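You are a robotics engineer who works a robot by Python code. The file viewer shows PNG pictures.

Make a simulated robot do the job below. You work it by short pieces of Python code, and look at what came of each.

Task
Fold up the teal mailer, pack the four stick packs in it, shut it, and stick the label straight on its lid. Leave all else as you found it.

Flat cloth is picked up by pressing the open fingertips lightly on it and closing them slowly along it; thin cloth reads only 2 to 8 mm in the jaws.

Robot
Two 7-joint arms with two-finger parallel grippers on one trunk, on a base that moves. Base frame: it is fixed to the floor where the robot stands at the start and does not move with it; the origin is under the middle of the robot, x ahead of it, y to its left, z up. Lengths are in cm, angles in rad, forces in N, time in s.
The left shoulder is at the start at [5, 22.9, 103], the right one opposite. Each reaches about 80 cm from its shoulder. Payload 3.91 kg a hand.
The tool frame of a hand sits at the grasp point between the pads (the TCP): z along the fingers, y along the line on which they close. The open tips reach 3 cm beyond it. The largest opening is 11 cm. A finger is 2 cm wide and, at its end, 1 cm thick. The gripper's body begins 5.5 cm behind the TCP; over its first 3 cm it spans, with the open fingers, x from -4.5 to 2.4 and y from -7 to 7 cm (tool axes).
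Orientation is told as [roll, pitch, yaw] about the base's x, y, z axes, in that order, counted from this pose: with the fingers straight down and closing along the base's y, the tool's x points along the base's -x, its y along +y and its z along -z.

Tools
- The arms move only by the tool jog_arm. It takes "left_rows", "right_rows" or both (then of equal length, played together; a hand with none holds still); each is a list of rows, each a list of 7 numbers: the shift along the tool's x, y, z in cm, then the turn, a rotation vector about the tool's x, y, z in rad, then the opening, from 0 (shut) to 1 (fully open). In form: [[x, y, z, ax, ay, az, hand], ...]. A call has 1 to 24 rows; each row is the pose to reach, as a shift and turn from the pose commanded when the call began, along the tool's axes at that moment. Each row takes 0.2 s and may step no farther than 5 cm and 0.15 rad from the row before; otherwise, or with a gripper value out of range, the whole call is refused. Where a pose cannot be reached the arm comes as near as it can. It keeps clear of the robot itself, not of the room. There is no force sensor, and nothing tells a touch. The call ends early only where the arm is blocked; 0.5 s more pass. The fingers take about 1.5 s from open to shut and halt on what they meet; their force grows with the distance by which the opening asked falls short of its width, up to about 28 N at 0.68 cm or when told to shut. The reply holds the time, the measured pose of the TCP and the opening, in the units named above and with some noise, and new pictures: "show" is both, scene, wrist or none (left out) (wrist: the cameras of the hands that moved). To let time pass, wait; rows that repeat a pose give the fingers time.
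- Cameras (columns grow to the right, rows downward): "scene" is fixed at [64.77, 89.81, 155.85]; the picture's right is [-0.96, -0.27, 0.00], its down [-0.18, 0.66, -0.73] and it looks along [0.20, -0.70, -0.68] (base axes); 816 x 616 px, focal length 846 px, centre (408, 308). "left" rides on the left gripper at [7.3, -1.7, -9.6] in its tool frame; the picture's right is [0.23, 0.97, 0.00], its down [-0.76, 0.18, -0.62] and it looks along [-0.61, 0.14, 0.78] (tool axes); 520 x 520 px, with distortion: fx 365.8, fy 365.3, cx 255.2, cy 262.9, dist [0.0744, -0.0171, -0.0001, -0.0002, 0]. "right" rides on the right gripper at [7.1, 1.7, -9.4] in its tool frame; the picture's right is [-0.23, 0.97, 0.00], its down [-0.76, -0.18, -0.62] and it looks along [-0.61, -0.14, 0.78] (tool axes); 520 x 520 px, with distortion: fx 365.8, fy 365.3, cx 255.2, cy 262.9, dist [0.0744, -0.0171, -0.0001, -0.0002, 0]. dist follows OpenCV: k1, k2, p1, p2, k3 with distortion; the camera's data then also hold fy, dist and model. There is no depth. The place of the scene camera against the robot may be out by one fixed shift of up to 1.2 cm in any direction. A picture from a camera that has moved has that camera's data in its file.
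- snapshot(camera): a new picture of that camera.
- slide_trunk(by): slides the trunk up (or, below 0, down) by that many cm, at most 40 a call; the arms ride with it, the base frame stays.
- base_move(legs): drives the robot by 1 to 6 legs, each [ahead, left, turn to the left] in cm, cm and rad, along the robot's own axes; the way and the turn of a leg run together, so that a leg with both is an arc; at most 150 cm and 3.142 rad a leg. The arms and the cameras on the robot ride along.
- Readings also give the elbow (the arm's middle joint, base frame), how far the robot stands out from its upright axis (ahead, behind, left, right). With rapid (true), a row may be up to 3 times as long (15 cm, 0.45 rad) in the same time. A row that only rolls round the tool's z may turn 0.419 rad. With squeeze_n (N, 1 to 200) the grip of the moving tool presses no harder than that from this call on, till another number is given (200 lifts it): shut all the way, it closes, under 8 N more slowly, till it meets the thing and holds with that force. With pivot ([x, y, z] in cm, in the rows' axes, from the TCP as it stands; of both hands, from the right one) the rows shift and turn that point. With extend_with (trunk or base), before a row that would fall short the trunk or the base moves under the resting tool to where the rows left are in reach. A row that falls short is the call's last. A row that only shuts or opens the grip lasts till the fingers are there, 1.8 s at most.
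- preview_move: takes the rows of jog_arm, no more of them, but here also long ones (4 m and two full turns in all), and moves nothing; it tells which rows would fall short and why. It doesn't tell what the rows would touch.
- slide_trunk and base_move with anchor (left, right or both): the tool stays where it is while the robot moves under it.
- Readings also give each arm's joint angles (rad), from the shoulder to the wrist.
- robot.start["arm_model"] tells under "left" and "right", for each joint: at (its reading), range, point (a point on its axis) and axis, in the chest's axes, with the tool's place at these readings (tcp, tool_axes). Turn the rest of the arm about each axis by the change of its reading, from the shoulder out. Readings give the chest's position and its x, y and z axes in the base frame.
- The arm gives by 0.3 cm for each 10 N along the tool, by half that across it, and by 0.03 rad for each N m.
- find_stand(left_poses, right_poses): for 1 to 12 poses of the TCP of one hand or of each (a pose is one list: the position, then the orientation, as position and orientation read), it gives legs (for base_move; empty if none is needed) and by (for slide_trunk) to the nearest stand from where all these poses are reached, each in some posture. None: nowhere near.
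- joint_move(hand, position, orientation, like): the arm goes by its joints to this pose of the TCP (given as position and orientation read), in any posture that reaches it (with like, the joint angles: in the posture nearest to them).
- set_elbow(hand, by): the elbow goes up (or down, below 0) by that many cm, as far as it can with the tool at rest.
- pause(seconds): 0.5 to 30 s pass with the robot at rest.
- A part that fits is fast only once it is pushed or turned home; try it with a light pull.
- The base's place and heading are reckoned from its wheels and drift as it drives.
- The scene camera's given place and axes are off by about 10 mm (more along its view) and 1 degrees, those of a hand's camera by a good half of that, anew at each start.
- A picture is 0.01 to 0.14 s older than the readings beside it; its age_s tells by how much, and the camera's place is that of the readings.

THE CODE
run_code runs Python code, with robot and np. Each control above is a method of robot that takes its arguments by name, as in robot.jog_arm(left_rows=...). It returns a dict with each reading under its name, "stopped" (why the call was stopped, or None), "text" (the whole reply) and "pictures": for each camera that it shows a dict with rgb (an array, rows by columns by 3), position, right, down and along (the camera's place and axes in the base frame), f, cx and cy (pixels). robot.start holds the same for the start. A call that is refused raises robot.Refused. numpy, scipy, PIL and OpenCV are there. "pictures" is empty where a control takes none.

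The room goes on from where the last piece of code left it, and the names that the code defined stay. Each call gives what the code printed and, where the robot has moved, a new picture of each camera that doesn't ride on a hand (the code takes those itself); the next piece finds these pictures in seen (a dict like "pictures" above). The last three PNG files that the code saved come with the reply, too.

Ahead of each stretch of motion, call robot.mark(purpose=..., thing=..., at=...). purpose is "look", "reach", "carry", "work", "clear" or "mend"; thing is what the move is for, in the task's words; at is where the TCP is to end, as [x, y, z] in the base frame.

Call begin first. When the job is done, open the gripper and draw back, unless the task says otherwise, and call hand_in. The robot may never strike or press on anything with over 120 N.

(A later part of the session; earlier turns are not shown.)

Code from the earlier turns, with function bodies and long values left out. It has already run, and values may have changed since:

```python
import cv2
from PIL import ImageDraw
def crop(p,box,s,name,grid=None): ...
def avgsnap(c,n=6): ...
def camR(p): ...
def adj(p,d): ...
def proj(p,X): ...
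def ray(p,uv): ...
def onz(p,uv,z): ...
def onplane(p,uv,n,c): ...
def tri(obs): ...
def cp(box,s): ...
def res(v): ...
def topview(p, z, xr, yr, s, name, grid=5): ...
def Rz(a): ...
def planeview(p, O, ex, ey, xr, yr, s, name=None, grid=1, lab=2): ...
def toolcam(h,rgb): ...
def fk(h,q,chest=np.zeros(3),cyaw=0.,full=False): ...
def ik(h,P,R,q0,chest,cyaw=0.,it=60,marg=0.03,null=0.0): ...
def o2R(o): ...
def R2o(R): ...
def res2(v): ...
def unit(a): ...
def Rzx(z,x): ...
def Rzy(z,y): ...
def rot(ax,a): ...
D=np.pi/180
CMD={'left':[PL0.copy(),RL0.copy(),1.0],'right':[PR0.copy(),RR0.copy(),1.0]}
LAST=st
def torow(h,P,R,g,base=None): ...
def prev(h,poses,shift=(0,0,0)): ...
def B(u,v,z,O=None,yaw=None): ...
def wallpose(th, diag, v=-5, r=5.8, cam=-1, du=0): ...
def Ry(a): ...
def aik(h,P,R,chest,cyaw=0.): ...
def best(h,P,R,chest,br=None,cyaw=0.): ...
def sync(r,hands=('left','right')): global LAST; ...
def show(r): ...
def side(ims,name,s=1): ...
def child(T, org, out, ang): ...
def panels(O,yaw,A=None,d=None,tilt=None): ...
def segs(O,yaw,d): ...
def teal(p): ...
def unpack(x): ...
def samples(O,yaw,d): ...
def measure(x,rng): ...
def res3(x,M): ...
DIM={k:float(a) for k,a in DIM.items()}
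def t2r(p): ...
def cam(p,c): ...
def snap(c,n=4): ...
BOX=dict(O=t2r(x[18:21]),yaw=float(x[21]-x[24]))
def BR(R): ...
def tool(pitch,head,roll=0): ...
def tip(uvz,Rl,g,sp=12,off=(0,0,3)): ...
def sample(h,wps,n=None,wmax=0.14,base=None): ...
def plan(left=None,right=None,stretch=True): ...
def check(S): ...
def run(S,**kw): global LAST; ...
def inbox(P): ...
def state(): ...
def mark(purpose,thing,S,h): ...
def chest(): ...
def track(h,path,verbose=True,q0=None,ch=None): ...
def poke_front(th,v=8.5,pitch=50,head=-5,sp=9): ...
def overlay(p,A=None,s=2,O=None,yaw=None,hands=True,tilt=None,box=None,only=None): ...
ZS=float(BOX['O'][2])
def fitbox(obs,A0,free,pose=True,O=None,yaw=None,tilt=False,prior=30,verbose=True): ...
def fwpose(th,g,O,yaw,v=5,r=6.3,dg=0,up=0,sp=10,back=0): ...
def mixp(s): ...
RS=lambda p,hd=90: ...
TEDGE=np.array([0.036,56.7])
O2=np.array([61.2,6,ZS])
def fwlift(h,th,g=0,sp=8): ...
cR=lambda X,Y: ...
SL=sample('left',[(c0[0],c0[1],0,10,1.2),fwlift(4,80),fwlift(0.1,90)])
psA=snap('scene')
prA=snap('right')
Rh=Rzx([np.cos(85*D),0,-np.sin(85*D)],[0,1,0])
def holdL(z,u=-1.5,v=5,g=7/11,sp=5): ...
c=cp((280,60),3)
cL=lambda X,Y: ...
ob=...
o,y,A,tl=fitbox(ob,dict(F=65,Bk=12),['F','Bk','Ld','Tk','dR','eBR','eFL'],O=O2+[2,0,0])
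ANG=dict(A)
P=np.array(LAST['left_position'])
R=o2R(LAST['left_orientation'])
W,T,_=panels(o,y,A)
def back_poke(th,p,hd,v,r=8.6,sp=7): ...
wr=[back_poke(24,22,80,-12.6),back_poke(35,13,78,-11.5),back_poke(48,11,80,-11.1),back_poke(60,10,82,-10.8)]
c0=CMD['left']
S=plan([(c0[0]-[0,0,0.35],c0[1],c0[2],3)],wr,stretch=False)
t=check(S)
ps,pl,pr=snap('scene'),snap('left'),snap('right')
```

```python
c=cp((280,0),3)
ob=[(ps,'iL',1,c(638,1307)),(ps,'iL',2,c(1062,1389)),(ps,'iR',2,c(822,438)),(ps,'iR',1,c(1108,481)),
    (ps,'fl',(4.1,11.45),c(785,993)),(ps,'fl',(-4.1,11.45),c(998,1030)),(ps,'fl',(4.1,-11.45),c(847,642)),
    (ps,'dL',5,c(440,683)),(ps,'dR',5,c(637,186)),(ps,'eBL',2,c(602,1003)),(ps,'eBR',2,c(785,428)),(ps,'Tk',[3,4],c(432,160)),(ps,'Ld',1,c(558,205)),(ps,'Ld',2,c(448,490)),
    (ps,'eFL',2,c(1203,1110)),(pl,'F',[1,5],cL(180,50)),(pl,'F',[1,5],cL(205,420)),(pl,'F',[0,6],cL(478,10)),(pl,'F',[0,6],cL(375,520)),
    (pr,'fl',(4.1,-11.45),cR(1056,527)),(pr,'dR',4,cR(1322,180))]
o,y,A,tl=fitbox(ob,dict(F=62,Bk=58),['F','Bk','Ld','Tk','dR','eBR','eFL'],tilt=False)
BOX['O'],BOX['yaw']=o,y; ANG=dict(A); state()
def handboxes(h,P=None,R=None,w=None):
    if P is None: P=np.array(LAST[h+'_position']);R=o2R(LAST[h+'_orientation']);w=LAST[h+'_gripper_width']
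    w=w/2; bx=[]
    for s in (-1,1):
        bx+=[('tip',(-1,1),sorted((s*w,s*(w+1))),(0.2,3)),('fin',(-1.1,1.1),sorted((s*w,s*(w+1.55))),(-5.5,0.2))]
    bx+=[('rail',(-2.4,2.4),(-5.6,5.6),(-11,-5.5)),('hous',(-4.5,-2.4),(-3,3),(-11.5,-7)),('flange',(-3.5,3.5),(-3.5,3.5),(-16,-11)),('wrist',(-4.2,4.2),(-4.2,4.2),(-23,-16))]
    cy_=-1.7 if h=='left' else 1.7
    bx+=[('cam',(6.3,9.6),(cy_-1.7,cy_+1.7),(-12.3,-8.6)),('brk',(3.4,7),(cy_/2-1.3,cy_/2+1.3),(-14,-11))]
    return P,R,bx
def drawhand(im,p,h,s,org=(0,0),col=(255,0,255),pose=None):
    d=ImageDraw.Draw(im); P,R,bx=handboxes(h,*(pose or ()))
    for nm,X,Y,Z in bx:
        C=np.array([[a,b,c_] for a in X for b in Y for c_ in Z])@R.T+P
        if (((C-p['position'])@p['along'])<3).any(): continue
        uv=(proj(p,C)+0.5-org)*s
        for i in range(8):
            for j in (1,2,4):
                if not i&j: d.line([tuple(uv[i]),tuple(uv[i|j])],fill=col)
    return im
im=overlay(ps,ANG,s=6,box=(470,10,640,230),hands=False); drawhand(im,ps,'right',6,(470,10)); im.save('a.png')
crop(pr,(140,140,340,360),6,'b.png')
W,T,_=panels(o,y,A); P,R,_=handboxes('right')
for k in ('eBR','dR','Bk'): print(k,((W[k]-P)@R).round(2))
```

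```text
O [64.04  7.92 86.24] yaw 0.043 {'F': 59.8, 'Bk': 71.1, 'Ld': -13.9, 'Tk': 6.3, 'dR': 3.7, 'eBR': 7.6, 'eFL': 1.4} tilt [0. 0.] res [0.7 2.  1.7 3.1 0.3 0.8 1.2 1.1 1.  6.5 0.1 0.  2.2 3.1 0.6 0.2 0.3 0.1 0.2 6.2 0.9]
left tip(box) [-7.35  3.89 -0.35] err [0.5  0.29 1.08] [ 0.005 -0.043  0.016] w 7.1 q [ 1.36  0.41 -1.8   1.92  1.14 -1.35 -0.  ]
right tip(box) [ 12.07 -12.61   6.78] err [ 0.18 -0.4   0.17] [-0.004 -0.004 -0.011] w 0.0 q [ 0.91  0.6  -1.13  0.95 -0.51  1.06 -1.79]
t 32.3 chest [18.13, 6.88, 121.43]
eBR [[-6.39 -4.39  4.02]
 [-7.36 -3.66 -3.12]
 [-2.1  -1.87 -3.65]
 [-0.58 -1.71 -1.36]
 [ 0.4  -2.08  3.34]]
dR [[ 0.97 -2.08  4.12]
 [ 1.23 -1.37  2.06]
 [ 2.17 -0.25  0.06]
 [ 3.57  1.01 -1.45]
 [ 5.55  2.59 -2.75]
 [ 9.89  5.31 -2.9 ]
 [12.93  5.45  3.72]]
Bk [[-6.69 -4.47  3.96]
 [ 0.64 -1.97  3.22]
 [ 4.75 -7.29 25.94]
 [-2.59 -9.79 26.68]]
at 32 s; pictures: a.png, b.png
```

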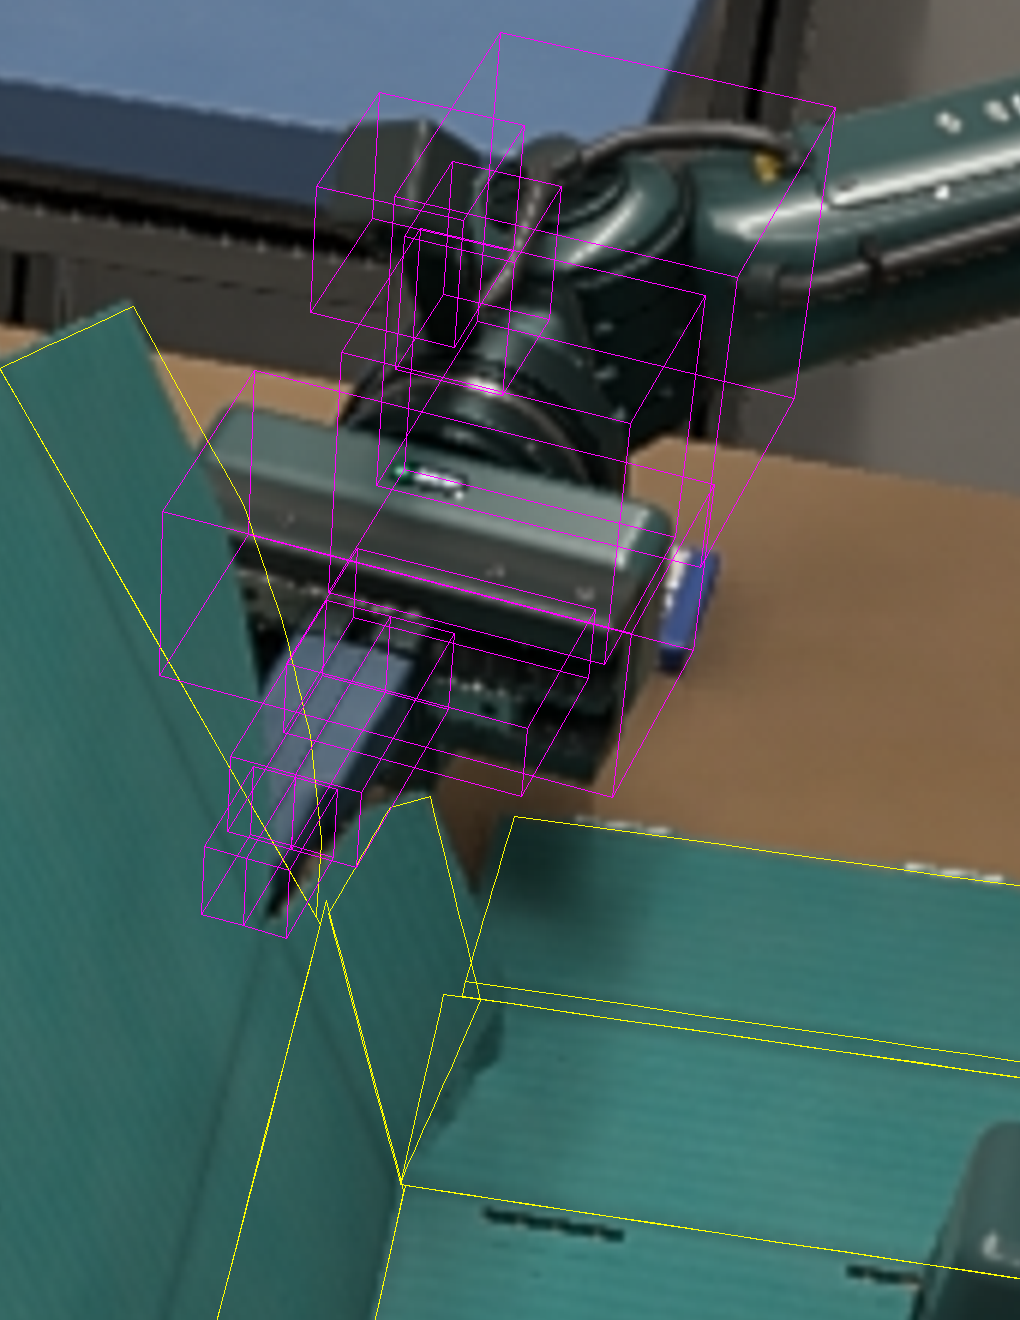

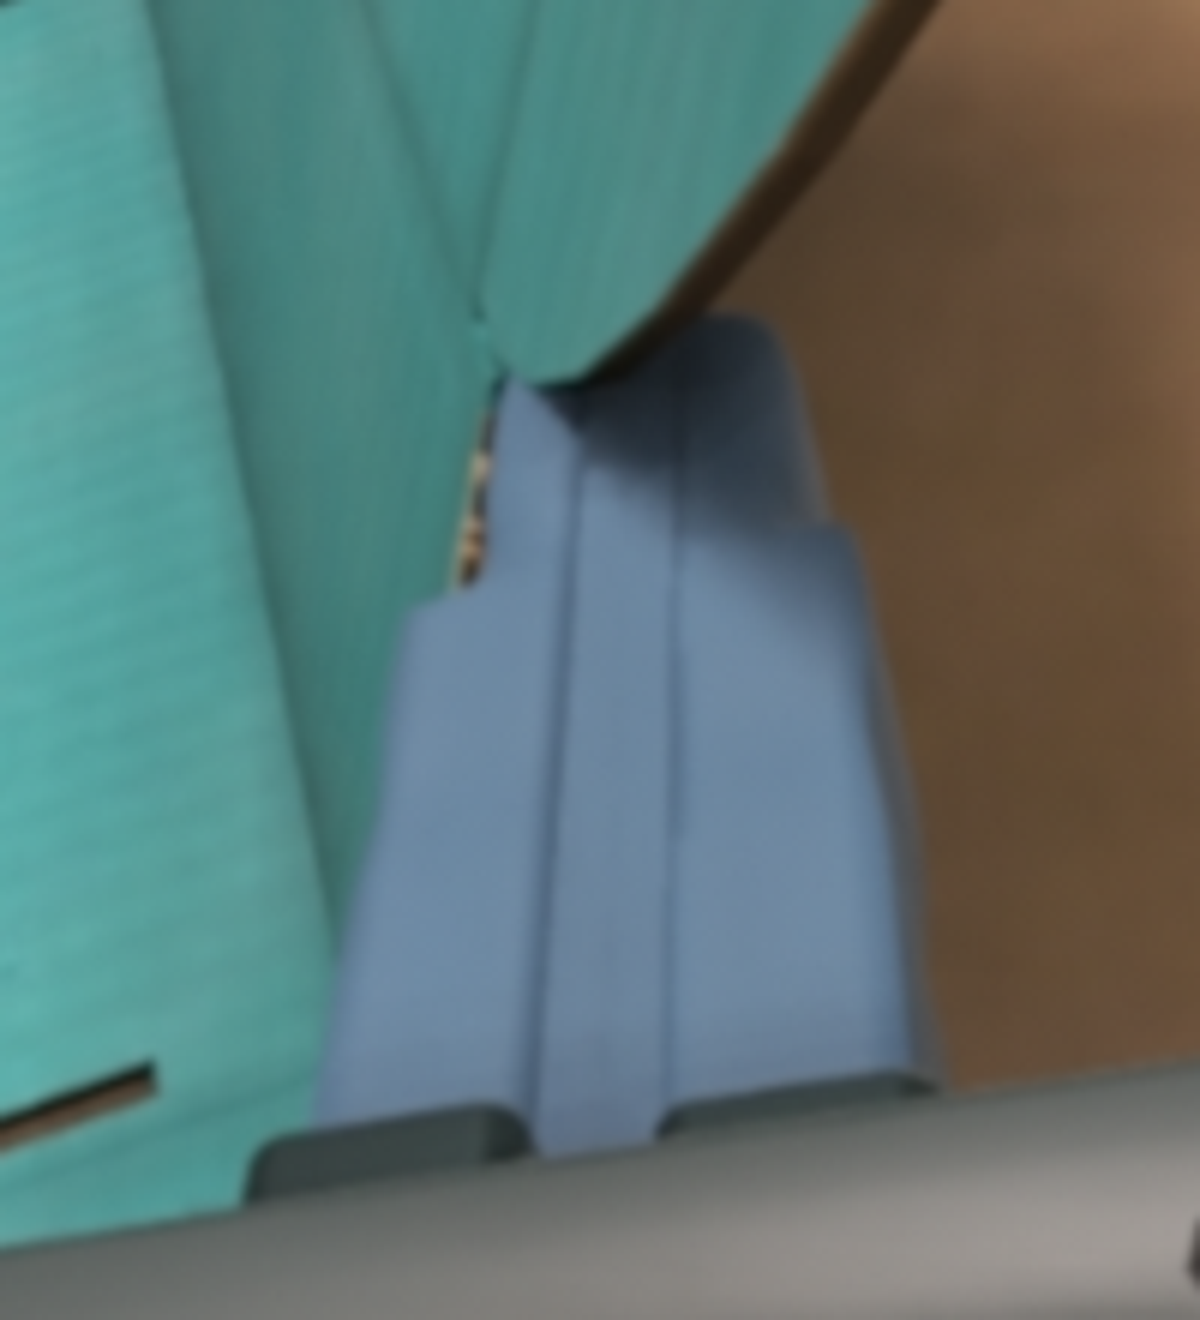

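```python
c6=cp((470,10),6)
ob2=ob+[(ps,'Bk',1,c6(272,925))]
o,y,A,tl=fitbox(ob2,dict(F=62,Bk=58),['F','Bk','Ld','Tk','dR','eBR','eFL','oL','oR'],tilt=True)
overlay(ps,A,s=3,box=(380,0,720,470),O=o,yaw=y,tilt=tl).save('a.png')
crop(ps,(380,0,720,470),3,'b.png')
side([overlay(pl,A,O=o,yaw=y,tilt=tl),overlay(pr,A,O=o,yaw=y,tilt=tl)],'c.png',0.8)
```

```text
O [64.02  8.28 86.26] yaw 0.046 {'F': 60.2, 'Bk': 63.6, 'Ld': -1.6, 'Tk': 2.0, 'dR': 8.1, 'eBR': 16.0, 'eFL': 1.8, 'oL': 0.8, 'oR': 1.6} tilt [0.8 0.2] res [0.5 0.4 1.3 2.4 1.1 1.6 2.8 0.8 1.6 0.5 2.1 0.  1.9 1.8 0.3 0.7 1.  0.4 0.1 2.9 0.5 0.7]
at 32 s; pictures: a.png, b.png, c.png
```

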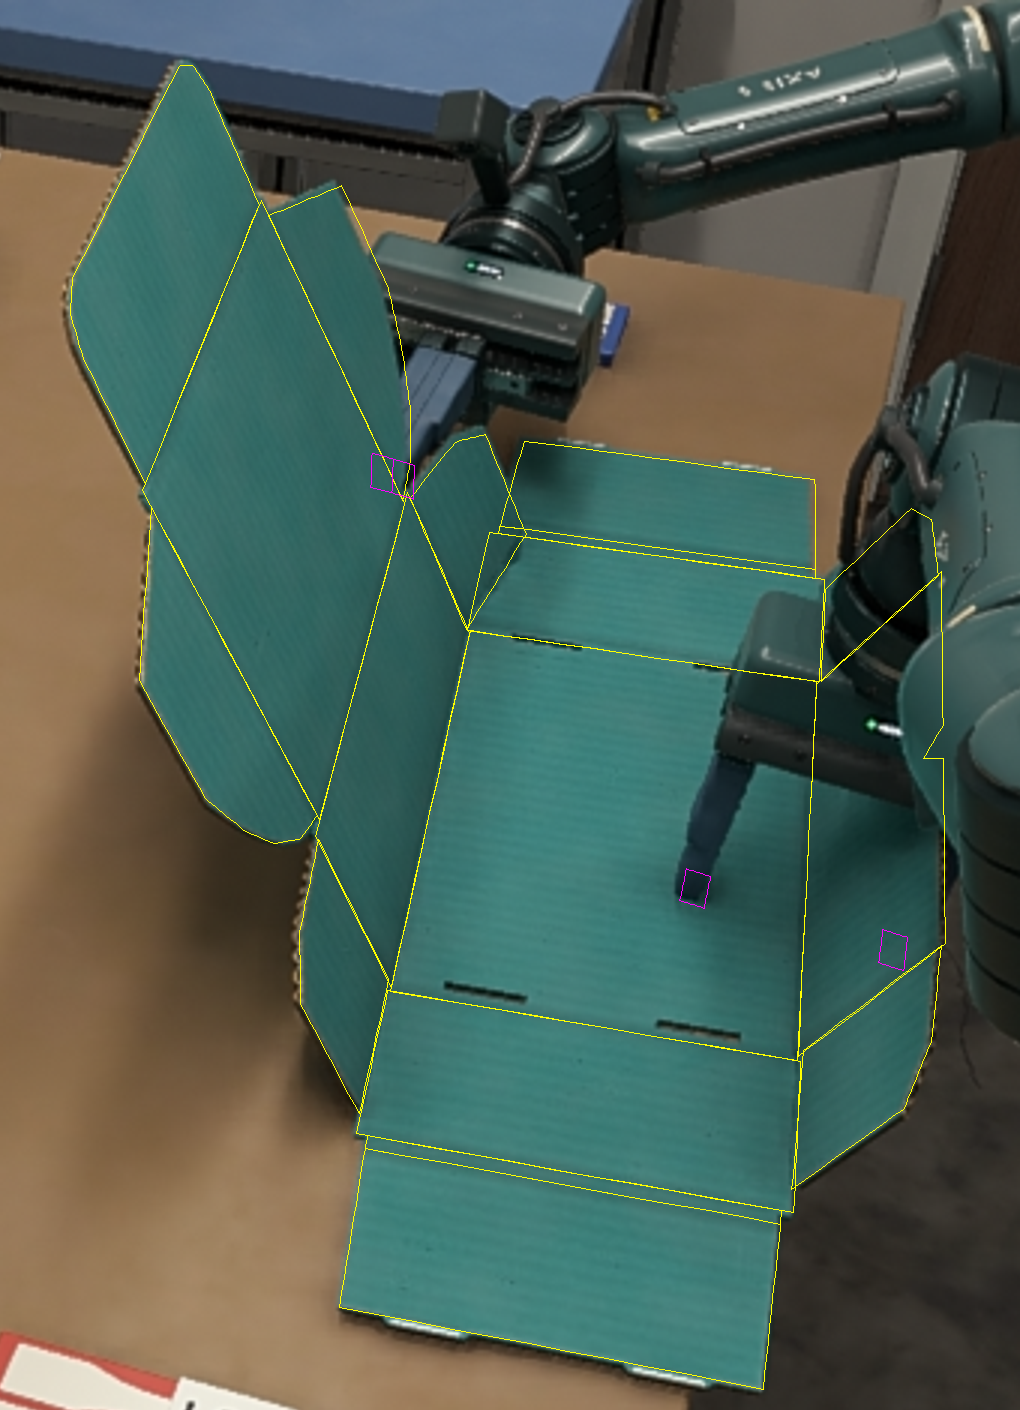

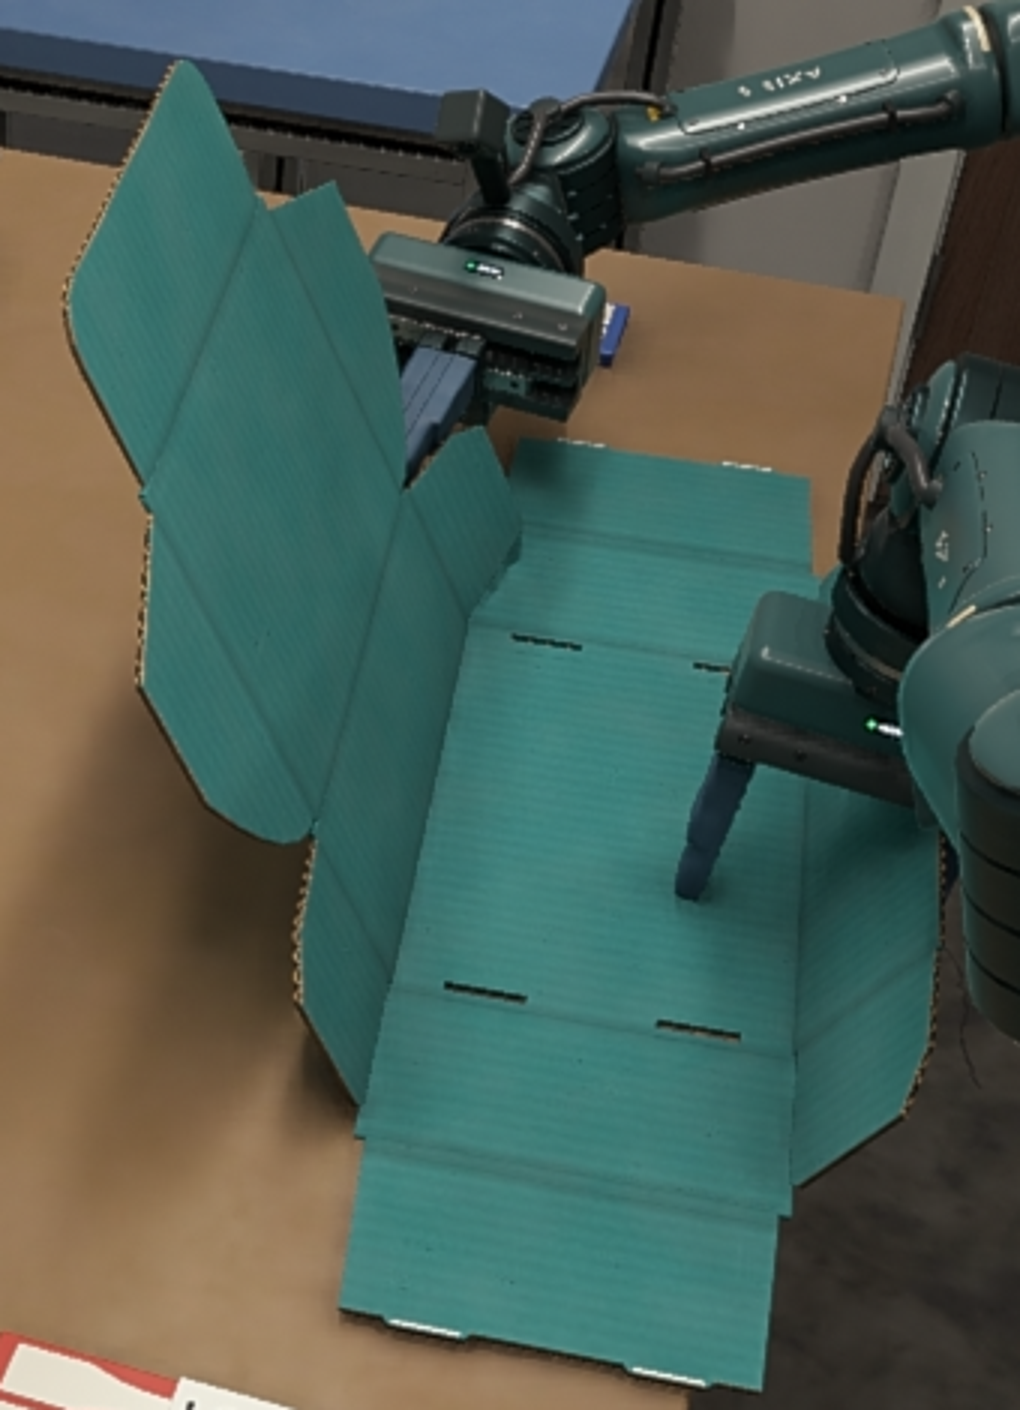

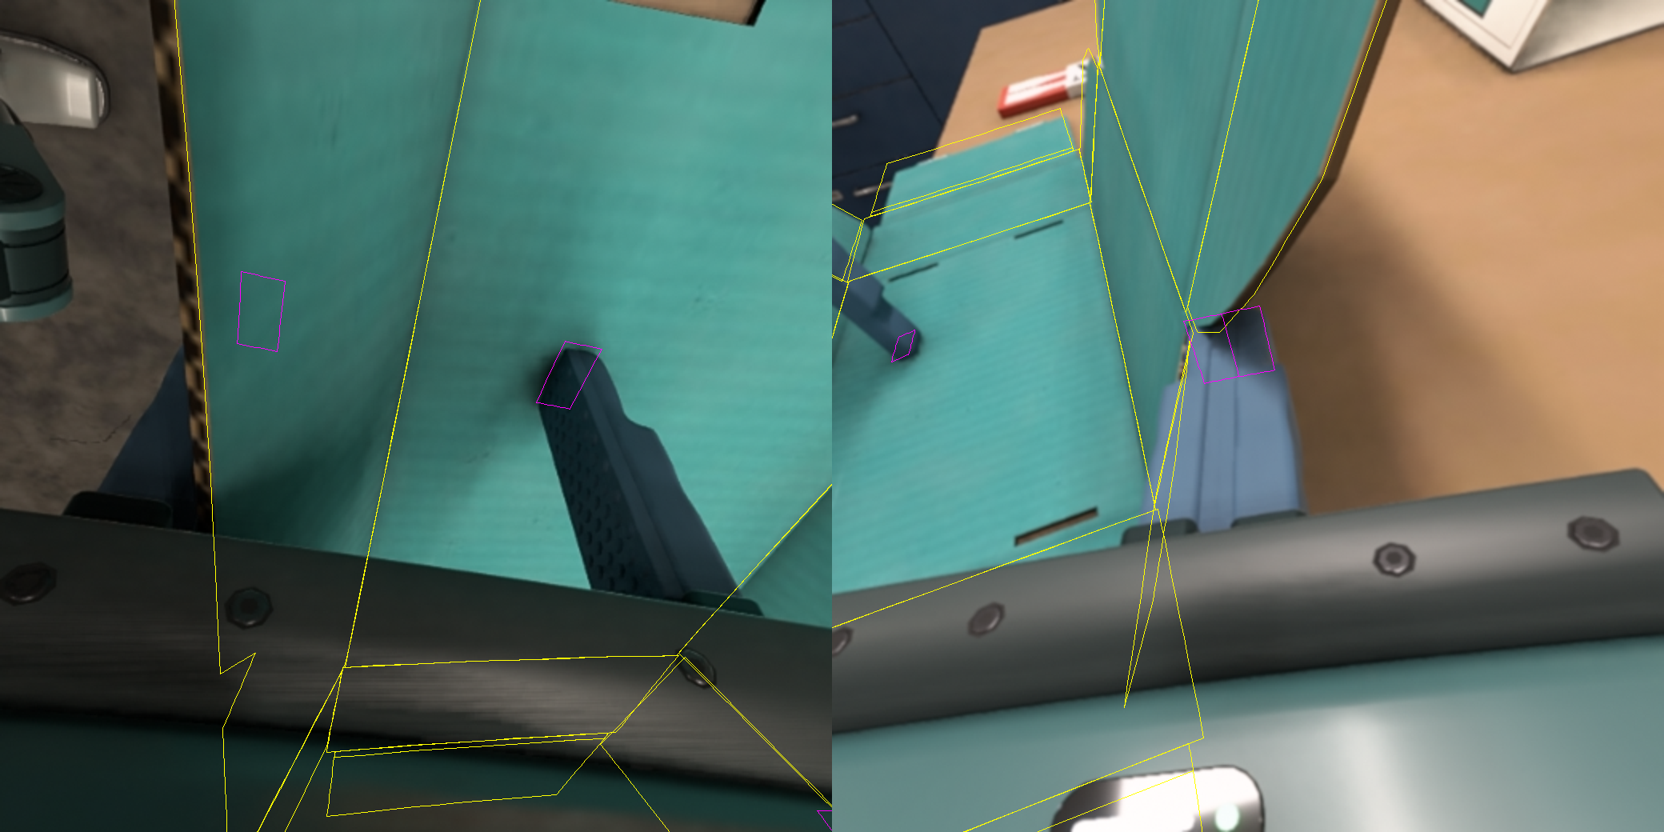

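```python
o[2]=ZS; BOX['O'],BOX['yaw']=o,y; ANG=dict(A)
def bp(th,v,r=8.2,nn=None,p=10,hd=82,sp=7):
    t=th*D; w=np.array([np.cos(t),0,np.sin(t)]); n=np.array([-np.sin(t),0,np.cos(t)])
    nn=0.3+abs(np.sin(t))+abs(np.cos(t)) if nn is None else nn
    return tip(np.array([DIM['a'],v,0])+w*r-n*nn,tool(p,hd,180),0,sp)
wr=[bp(66,-13.1,nn=0.95,hd=78,sp=4),bp(78,-13.1,nn=1.0,hd=80),bp(90,-13.0,nn=1.15),bp(100,-13.0,nn=1.15),bp(110,-13.0,nn=1.1)]
S=plan(right=wr); t=check(S); assert 'every row' in t
mark('work','teal mailer: fold the back wall',S,'right'); run(S)
r=robot.pause(seconds=2); LAST=r
ps1,pr1,pl1=snap('scene'),snap('right'),snap('left')
overlay(ps1,dict(F=60,Bk=110),s=3,box=(420,0,760,470)).save('a.png'); side([overlay(pl1,dict(F=60,Bk=110)),overlay(pr1,dict(F=60,Bk=110))],'b.png',0.8)
```

```text
6 rows; every row is in reach
left tip(box) [-7.61  3.44 -0.32] err [0.24 0.16 1.11] [ 0.004 -0.042  0.002] w 7.02 q [ 1.36  0.41 -1.8   1.92  1.14 -1.35 -0.01]
right tip(box) [  5.96 -13.28   8.23] err [ 0.01 -0.28  0.15] [ 0.    -0.009 -0.009] w 0.0 q [ 0.86  0.78 -1.16  1.25 -0.48  1.02 -1.78]
t 33.8 chest [18.07, 6.89, 121.44]
at 36 s; pictures: scene, a.png, b.png
```

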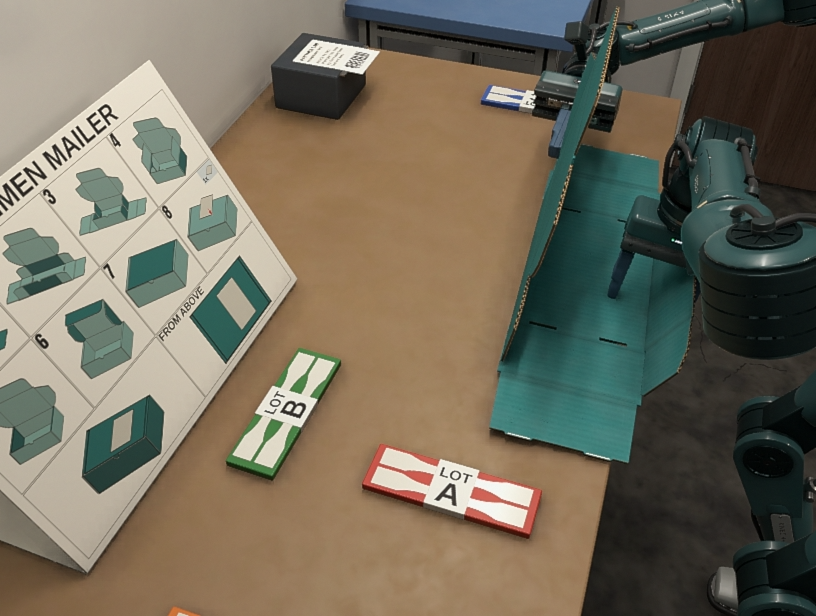

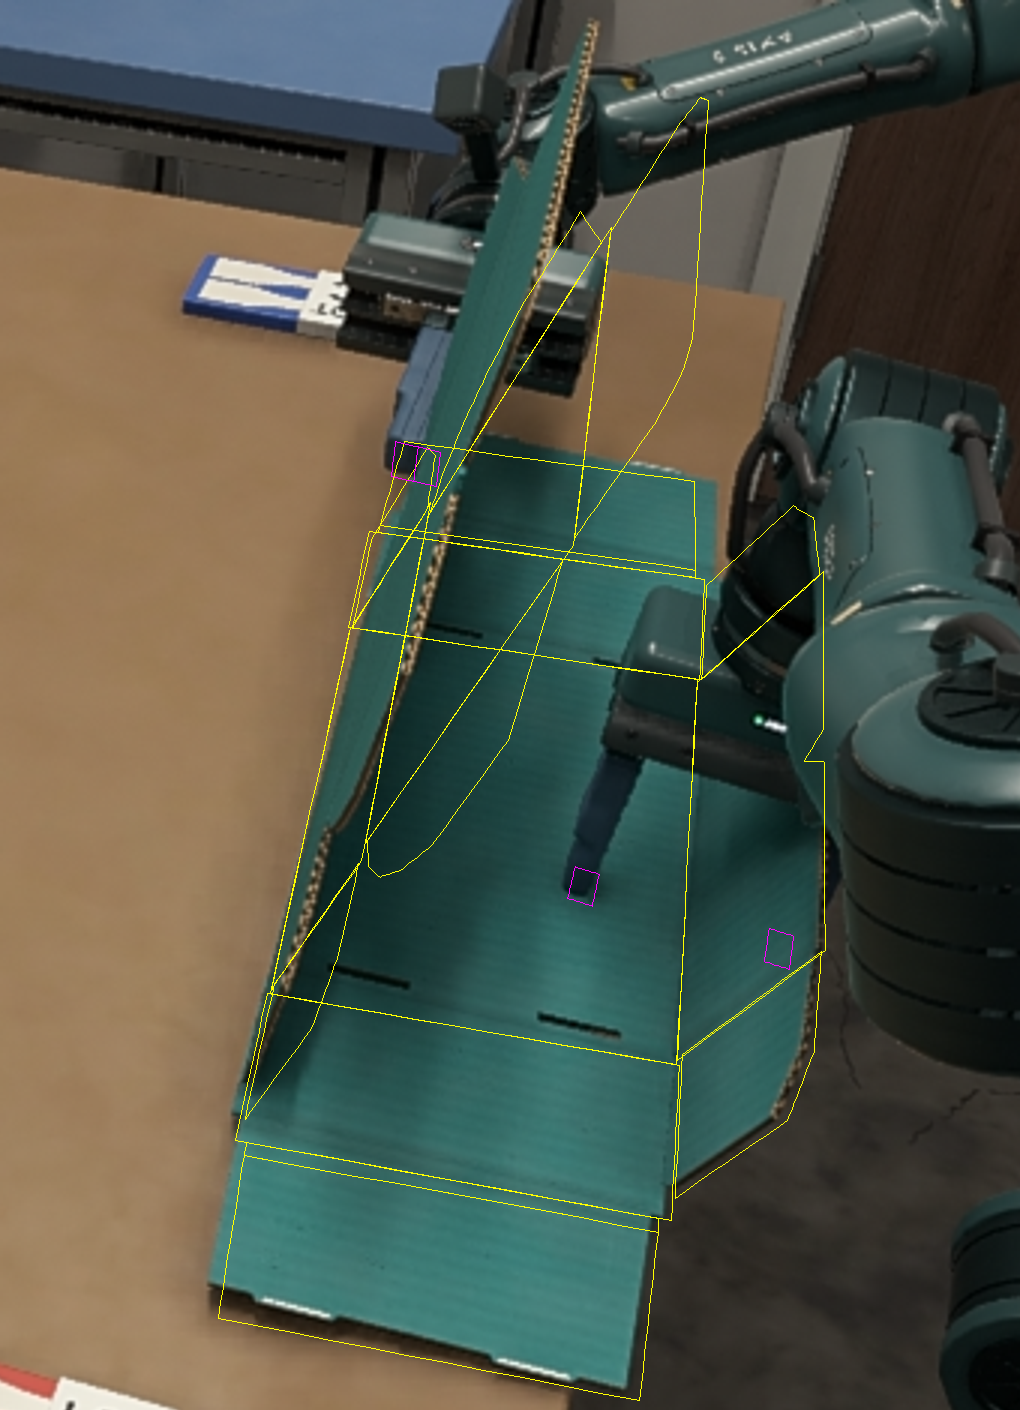

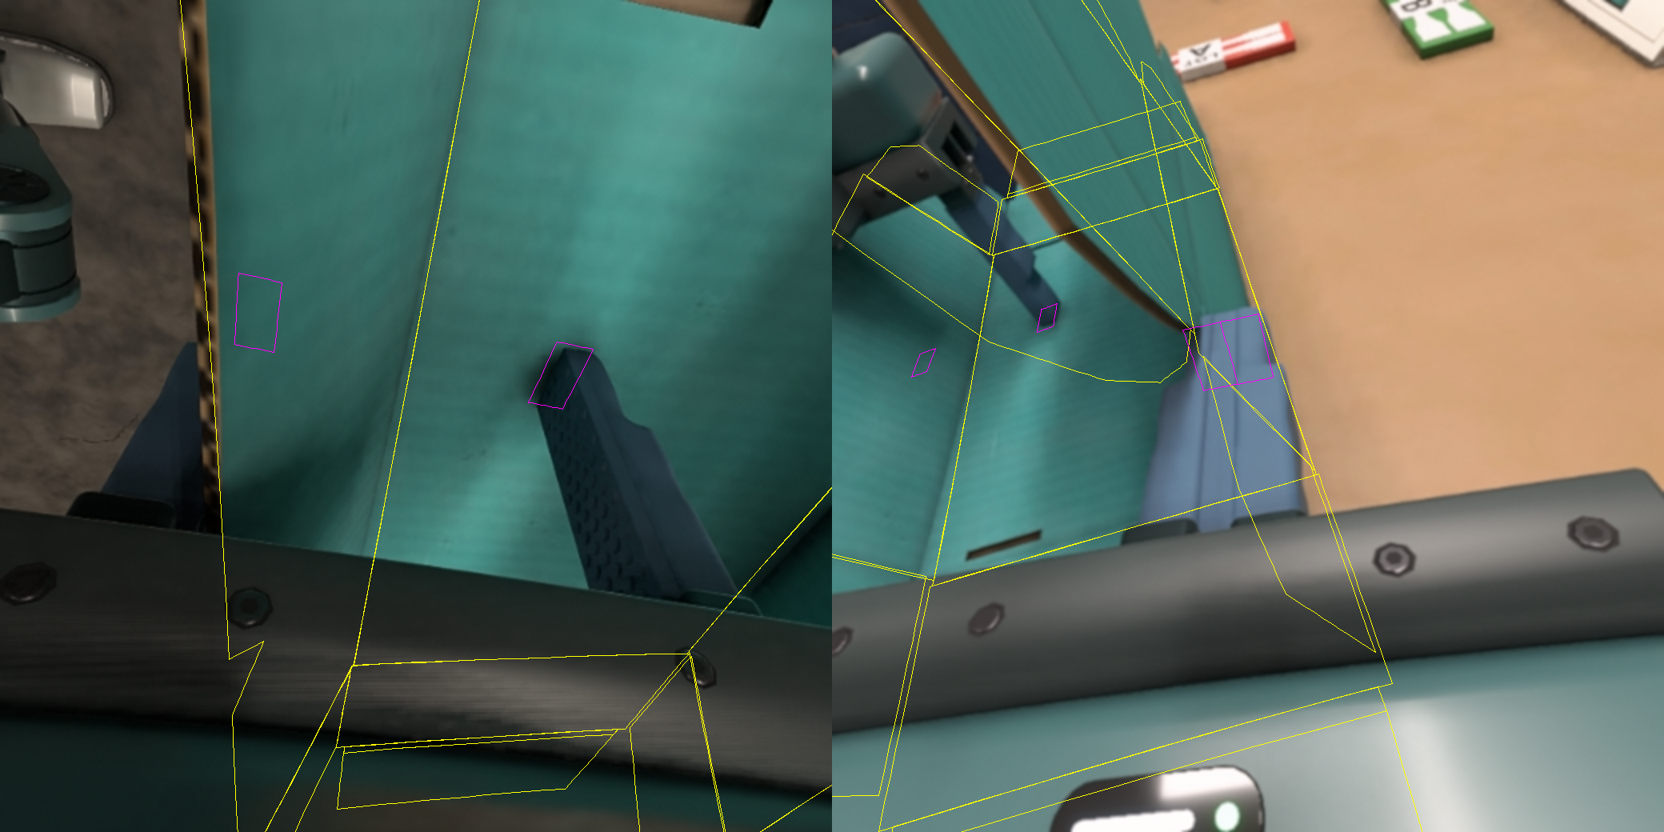

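```python
c=cp((420,0),3)
ob=[(ps1,'iL',1,c(208,1283)),(ps1,'iL',2,c(627,1386)),(ps1,'iR',1,c(717,481)),(ps1,'fl',(4.1,11.45),c(368,977)),(ps1,'fl',(-4.1,11.45),c(580,1026)),
    (ps1,'Tk',[3,4],c(572,150)),(ps1,'eBL',3,c(303,935)),(ps1,'Bk',2,c(333,830)),(ps1,'eFL',2,c(772,1113)),(pl1,'F',[1,5],cL(207,50)),(pl1,'F',[1,5],cL(218,420)),(pl1,'F',[0,6],cL(478,10)),(pl1,'F',[0,6],cL(368,520)),
    (pr1,'fl',(4.1,-11.45),cR(1004,545))]
o,y,A,tl=fitbox(ob,dict(F=60,Bk=100),['F','Bk'],tilt=True)
wr=[bp(90,-13.2,nn=1.3,sp=9),bp(70,-13.6,nn=1.5,sp=9,p=13),bp(52,-14.2,nn=1.7,p=18,sp=9),bp(42,-16.5,r=7.5,nn=2,p=24,sp=9)]
S=plan(right=wr); t=check(S); assert 'every row' in t
mark('reach','teal mailer: right back ear',S,'right'); run(S)
ps,pl,pr=snap('scene'),snap('left'),snap('right')
crop(ps,(340,0,760,470),3,'a.png',grid=20); side([overlay(pl),overlay(pr)],'b.png',0.8)
```

```text
O [63.81  6.46 85.41] yaw 0.013 {'F': 60.1, 'Bk': 99.6} tilt [-0.5 -0.8] res [  1.    4.3   0.6   1.1   1.4   0.2   3.1   0.9   0.4   0.1   0.2   3.6   2.3 134.3]
7 rows; every row is in reach
left tip(box) [-7.36  3.35 -0.42] err [0.5  0.1  1.02] [-0.002 -0.039  0.007] w 7.11 q [ 1.36  0.41 -1.8   1.92  1.15 -1.34 -0.01]
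right tip(box) [ 14.64 -16.45   3.58] err [0.02 0.05 0.03] [ 0.006 -0.005 -0.001] w 0.0 q [ 1.1   0.43 -1.26  0.49 -0.65  1.31 -1.83]
t 38.3 chest [18.09, 6.93, 121.43]
at 38 s; pictures: scene, a.png, b.png
```

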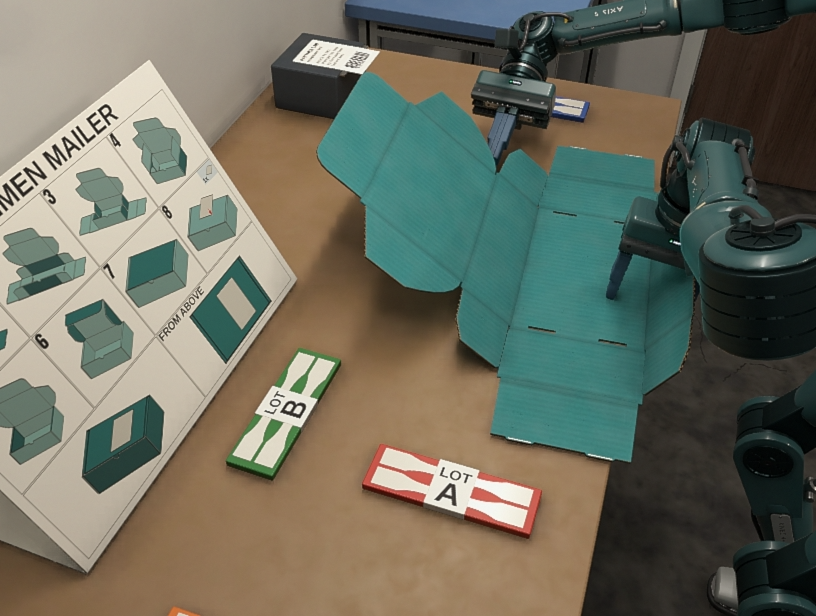

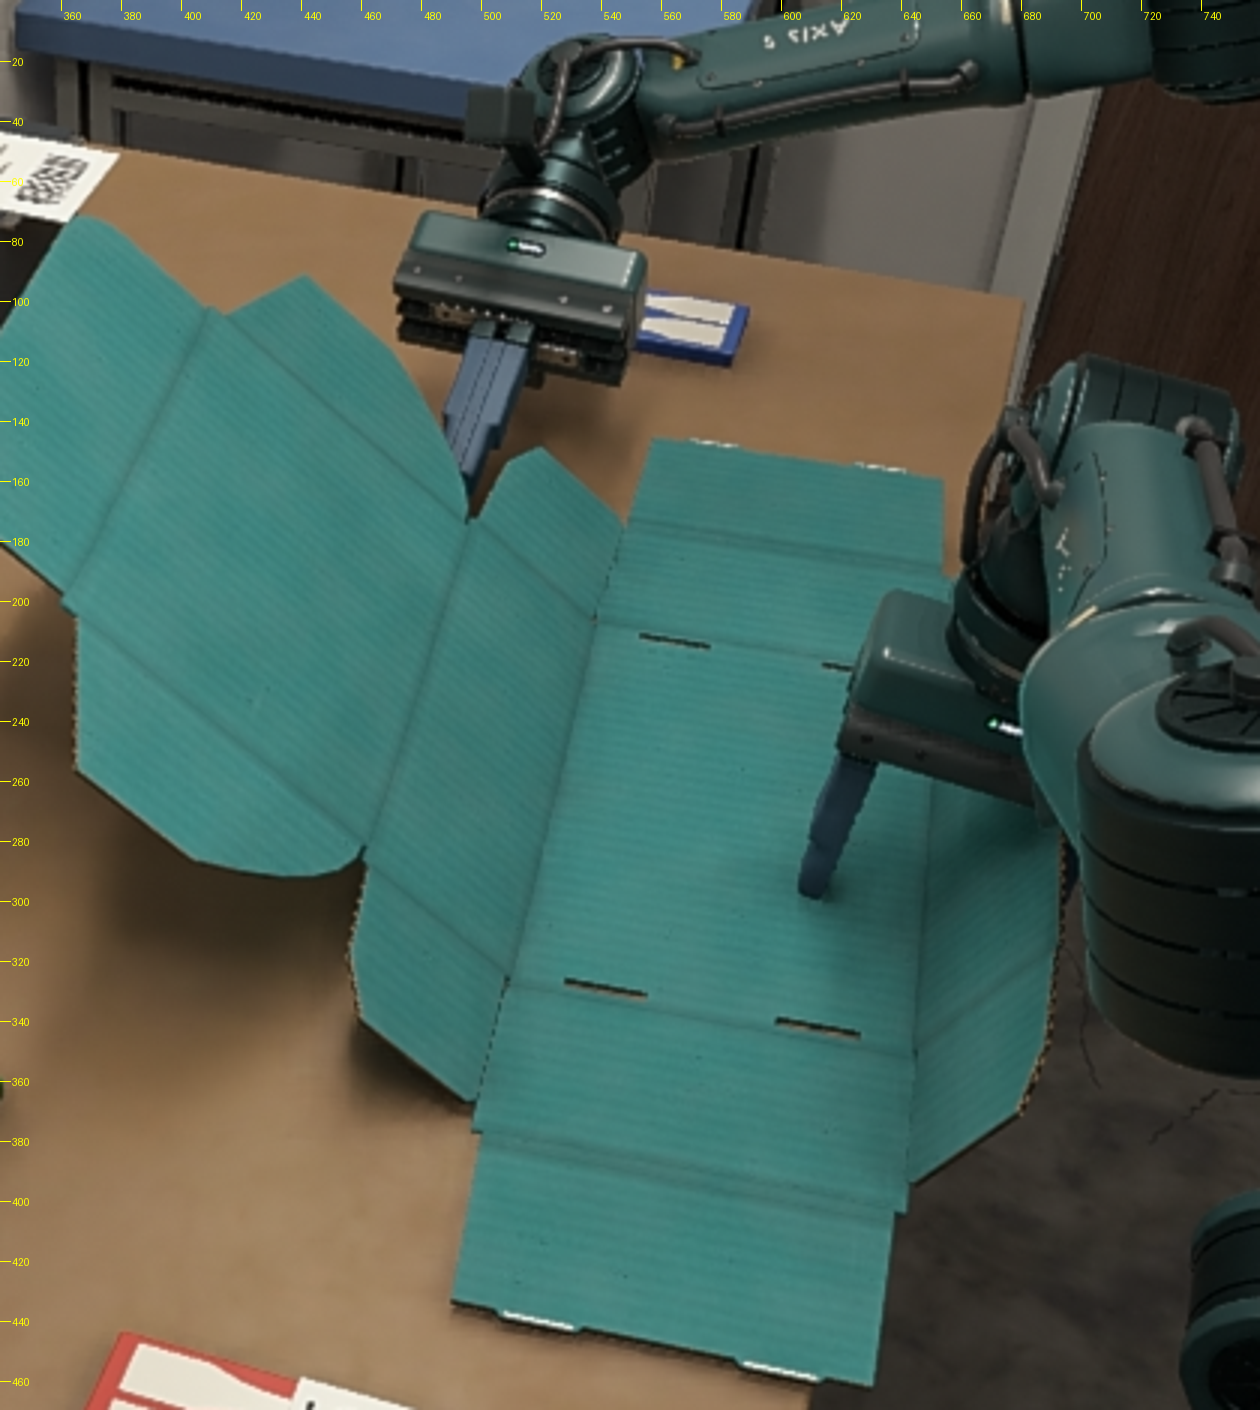

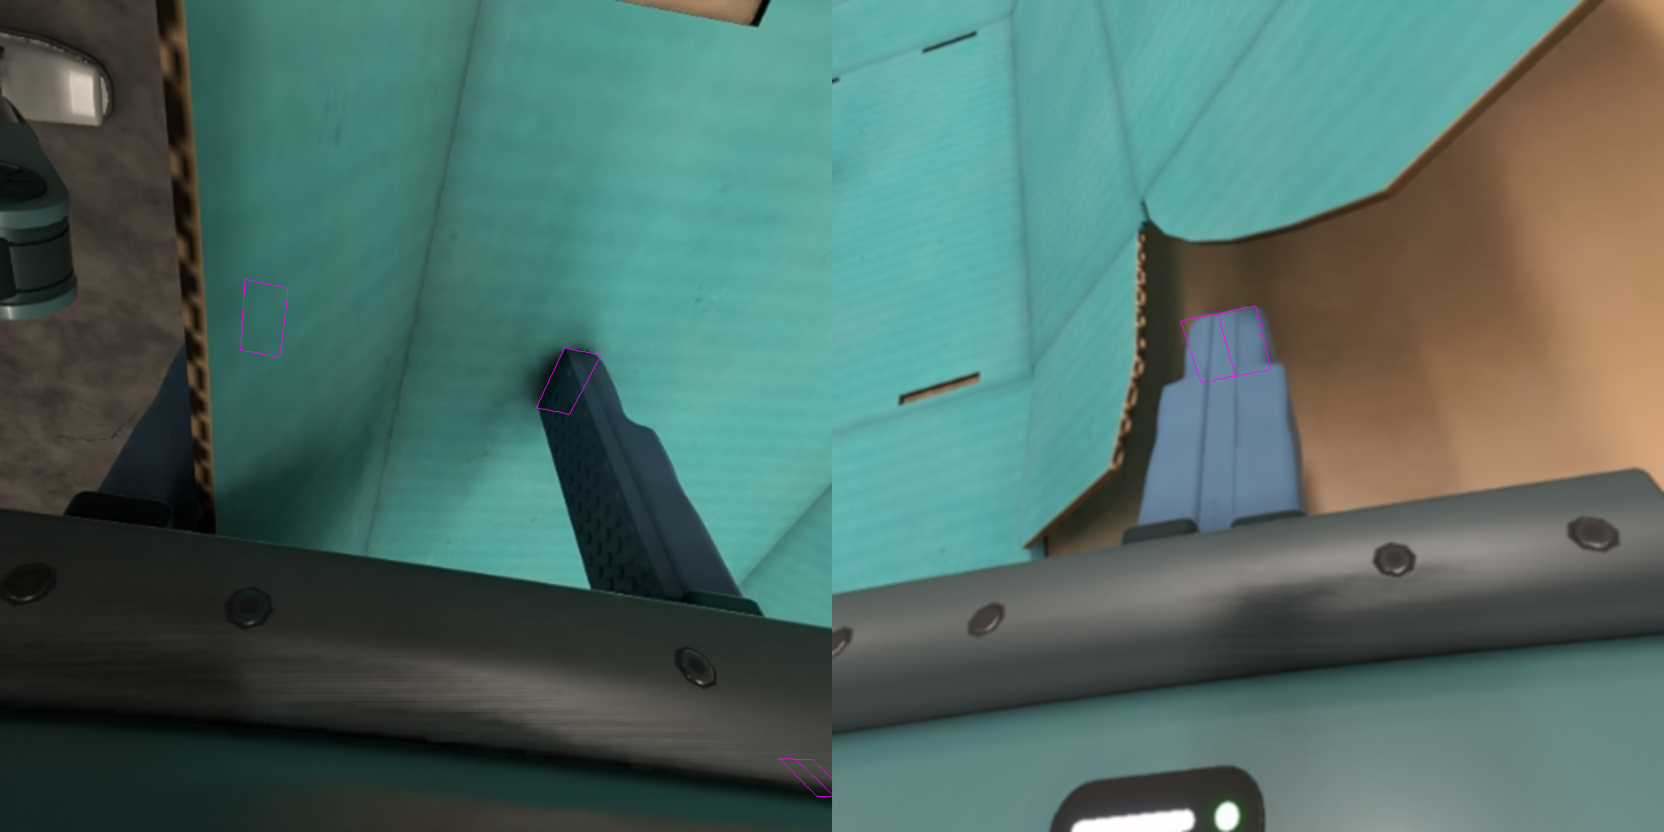

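```python
c=cp((340,0),3)
ob=[(ps,'iL',1,c(451,1299)),(ps,'iL',2,c(873,1384)),(ps,'iR',1,c(944,479)),(ps,'iR',2,c(652,438)),(ps,'fl',(4.1,11.45),c(606,989)),(ps,'fl',(-4.1,11.45),c(818,1028)),(ps,'fl',(4.1,-11.45),c(675,642)),
    (ps,'dL',5,c(77,769)),(ps,'dL',4,c(195,859)),(ps,'dR',5,c(306,275)),(ps,'Ld',1,c(208,306)),(ps,'Ld',2,c(62,603)),(ps,'Bk',1,c(477,517)),(ps,'Bk',2,c(365,863)),
    (ps,'eBL',2,c(361,1018)),(ps,'eBR',2,c(541,447)),(ps,'eFL',2,c(1018,1109)),(pl,'F',[1,5],cL(187,50)),(pl,'F',[1,5],cL(212,480)),(pl,'F',[0,6],cL(478,10)),(pl,'F',[0,6],cL(373,520)),
    (pr,'fl',(4.1,-11.45),cR(940,388)),(pr,'dR',4,cR(1385,189)),(pr,'eBR',2,cR(1112,467))]
o,y,A,tl=fitbox(ob,dict(F=60,Bk=40),['F','Bk','Ld','dR','eBR','eFL','eBL'],O=BOX['O'],tilt=False)
BOX['O'],BOX['yaw']=o,y; ANG=dict(A); state()
P=np.array(LAST['left_position']);R=o2R(LAST['left_orientation'])
print('outer pad',[inbox(P+R@np.array([0,-3.55,z])).round(2) for z in (3,-4.5)],'inner tip',inbox(P+R@np.array([0,4.05,3])))
W,T,_=panels(o,y,A); print('wall top',inbox(W['F'][1]))
```

```text
O [63.87  7.89 86.24] yaw 0.032 {'F': 60.6, 'Bk': 38.2, 'Ld': -0.8, 'dR': 2.4, 'eBR': 7.3, 'eFL': 2.0, 'eBL': -0.1} tilt [0. 0.] res [ 2.4  2.9  1.1  1.8  0.8  1.5  0.9  0.7  2.1  0.7  0.9  0.4  0.8  0.5  1.2  1.1  0.7  0.   0.1  0.3  0.1  2.1 15.4  3.1]
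left tip(box) [-7.24  3.62 -0.42] err [0.5  0.1  1.02] [-0.002 -0.039  0.007] w 7.11 q [ 1.36  0.41 -1.8   1.92  1.15 -1.34 -0.01]
right tip(box) [ 15.05 -15.84   3.58] err [0.02 0.05 0.03] [ 0.006 -0.005 -0.001] w 0.0 q [ 1.1   0.43 -1.26  0.49 -0.65  1.31 -1.83]
t 38.3 chest [18.09, 6.93, 121.43]
outer pad [array([-10.75,   3.84,  -0.86]), array([-11.69,   3.9 ,   6.58])] inner tip [-3.229  3.379  0.093]
wall top [-11.478  11.85    6.71 ]
at 38 s; pictures: none, as the robot has not moved
```

```python
from matplotlib.path import Path as MPath
def _inpoly(g,pts):
    cnt=np.array(g,np.float32); return np.array([cv2.pointPolygonTest(cnt,(float(a),float(b)),False)>=0 for a,b in pts])
_PS={}
def panelpts(Pg):
    if not _PS:
        for k,g in Pg.items():
            g=np.array(g); xs=np.arange(g[:,0].min(),g[:,0].max(),0.5); ys=np.arange(g[:,1].min(),g[:,1].max(),0.5)
            G=np.array([(a,b) for a in xs for b in ys]); G=G[_inpoly(g,G)]
            E_=np.vstack([np.linspace(g[i],g[(i+1)%len(g)],int(np.linalg.norm(g[i]-g[(i+1)%len(g)])/0.3)+2) for i in range(len(g))])
            G=np.vstack([G,E_]); _PS[k]=np.c_[G,np.full(len(G),-0.14)]
    return _PS
def hbx(h,w):
    w=w/2; bx=[]; I=np.eye(3)
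    def ab(nm,X,Y,Z): bx.append((nm,np.array([np.mean(X),np.mean(Y),np.mean(Z)]),np.abs([np.diff(X)[0],np.diff(Y)[0],np.diff(Z)[0]])/2,I))
    for s,t in ((-1,'-'),(1,'+')):
        ab('tip'+t,(-1,1),(s*w,s*(w+1)),(0.2,3)); ab('fin'+t,(-1.05,1.05),(s*w,s*(w+1.55)),(-5.5,0.2))
    ab('rail',(-2.4,2.4),(-max(5.6,w+1.55),max(5.6,w+1.55)),(-11,-5.5)); ab('hous',(-4.5,-2.4),(-3,3),(-11.5,-7))
    ab('flange',(-3.4,3.4),(-3.4,3.4),(-16,-11)); ab('wrist',(-4,4),(-4,4),(-23,-16))
    sg=1 if h=='left' else -1; Rc=np.array([[0.23*sg,0.97,0],[-0.76,0.18*sg,-0.62],[-0.61,0.14*sg,0.78]]).T
    bx.append(('cam',np.array([7.3,-1.7*sg,-9.6])-1.3*Rc[:,2],np.array([1.6,1.6,1.7]),Rc)); ab('brk',(3.4,7),(-sg*0.9-1.2,-sg*0.9+1.2),(-14,-11))
    return bx
_CR=np.array([[a,b,c_] for a in (-1,1) for b in (-1,1) for c_ in (-1,1)])
def sdf(Q,c,hs,Rb):
    q=np.abs((Q-c)@Rb)-hs; return np.linalg.norm(np.maximum(q,0),axis=1)+np.minimum(q.max(1),0)
def clear(h,wp,A,O=None,yaw=None,lim=0.6,skip=()):
    P,R,g=wp[:3]; W,T,Pg=panels(BOX['O'] if O is None else O,BOX['yaw'] if yaw is None else yaw,A); PS=panelpts(Pg); out=[]
    bx=hbx(h,g*11)
    for k in PS:
        if k in skip: continue
        Q=(PS[k]@T[k][0].T+T[k][1]-P)@R
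        for nm,c_,hs,Rb in bx:
            d_=sdf(Q,c_,hs,Rb).min()-0.14
            if d_<lim: out.append(f'{nm}/{k} {d_:.1f}')
    for nm,c_,hs,Rb in bx:
        C=((_CR*hs)@Rb.T+c_)@R.T+P; on=C[:,0]>np.polyval(TEDGE,C[:,1])
        if on.any():
            C=np.vstack([C]+[np.linspace(C[i],C[i|j],8) for i in range(8) for j in (1,2,4) if not i&j]); on=C[:,0]>np.polyval(TEDGE,C[:,1])
            d_=C[on,2].min()-(ZS-0.28)
            if d_<lim: out.append(f'{nm}/table {d_:.1f}')
    return ', '.join(out)
def handgap(wl_,wr_):
    bl=hbx('left',wl_[2]*11); br=hbx('right',wr_[2]*11); g=np.linspace(-1,1,6); G=np.array([[a,b,c_] for a in g for b in g for c_ in g]); bestd=(99,'')
    for nm,c_,hs,Rb in bl:
        Q=(((G*hs)@Rb.T+c_)@wl_[1].T+wl_[0]-wr_[0])@wr_[1]
        for n2,c2,h2,R2 in br:
            d_=sdf(Q,c2,h2,R2).min()
            if d_<bestd[0]: bestd=(round(float(d_),1),'L'+nm+'/R'+n2)
    return bestd
def wallf(th):
    t=th*D; return np.array([np.cos(t),0,np.sin(t)]),np.array([-np.sin(t),0,np.cos(t)])
def ear_near(thw,eps,op,p,roll,r=4.3,rho=5.0,sp=7,hd=90):
    # near finger (tool -y) behind the right back ear
    w,n=wallf(thw); e=eps*D; vv=np.array([0,1.,0]); d_=-vv*np.cos(e)+n*np.sin(e); out=-n*np.cos(e)-vv*np.sin(e)
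    c=np.array([DIM['a'],-DIM['eh'],0])+w*r+d_*rho+out*0.3
    Rl=tool(p,hd,180+roll); k=Rl.T@(-out)
    off=np.array([np.clip(k[0]*4,-1,1),-(op/2+0.5)+0.5*np.clip(k[1]*4,-1,1),3])
    return tip(c,Rl,op/11,sp,off=off)
def wall_far(thw,v,op,p,roll,r=4.3,sp=7,gap=0.0):
    w,n=wallf(thw); c=np.array([DIM['a'],v,0])+w*r-n*(0.3+gap); Rl=tool(p,90,180+roll)
    return tip(c,Rl,op/11,sp,off=(np.clip((90-thw-roll)/10,0,1),op/2,3))
print(tool(10,90,208))
ANG=dict(F=60,Bk=38)
seq=[(ear_near(38,7,0,22,0,r=5.6,rho=4.5),38,7),(ear_near(40,30,1.5,20,8,r=5,rho=4.7),40,30),(ear_near(41,55,3.5,18,18,r=4.5),41,55),(ear_near(40,80,5.5,16,26),40,80),(ear_near(38,105,6,15,28),38,105),
     (wall_far(50,-10,5.5,13,24),50,110),(wall_far(70,-9.4,5,10,14),70,116),(wall_far(90,-8.6,4.5,8,0),90,127),(wall_far(90,-8,3,8,0),90,146),(wall_far(90,-8,0.55,8,0),90,180)]
for wp,tw,e in seq:
    print(tw,e,inbox(wp[0]+3*wp[1][:,2]).round(1),clear('right',wp,dict(F=60,Bk=tw,eBR=e)))
S=plan(right=[s[0] for s in seq]); check(S); track('right',S['right']);
```

```text
Traceback (most recent call last):
  File "code36", line 2, in <module>
    from matplotlib.path import Path as MPath
ModuleNotFoundError: No module named 'matplotlib'
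at 38 s; pictures: none, as the robot has not moved
```

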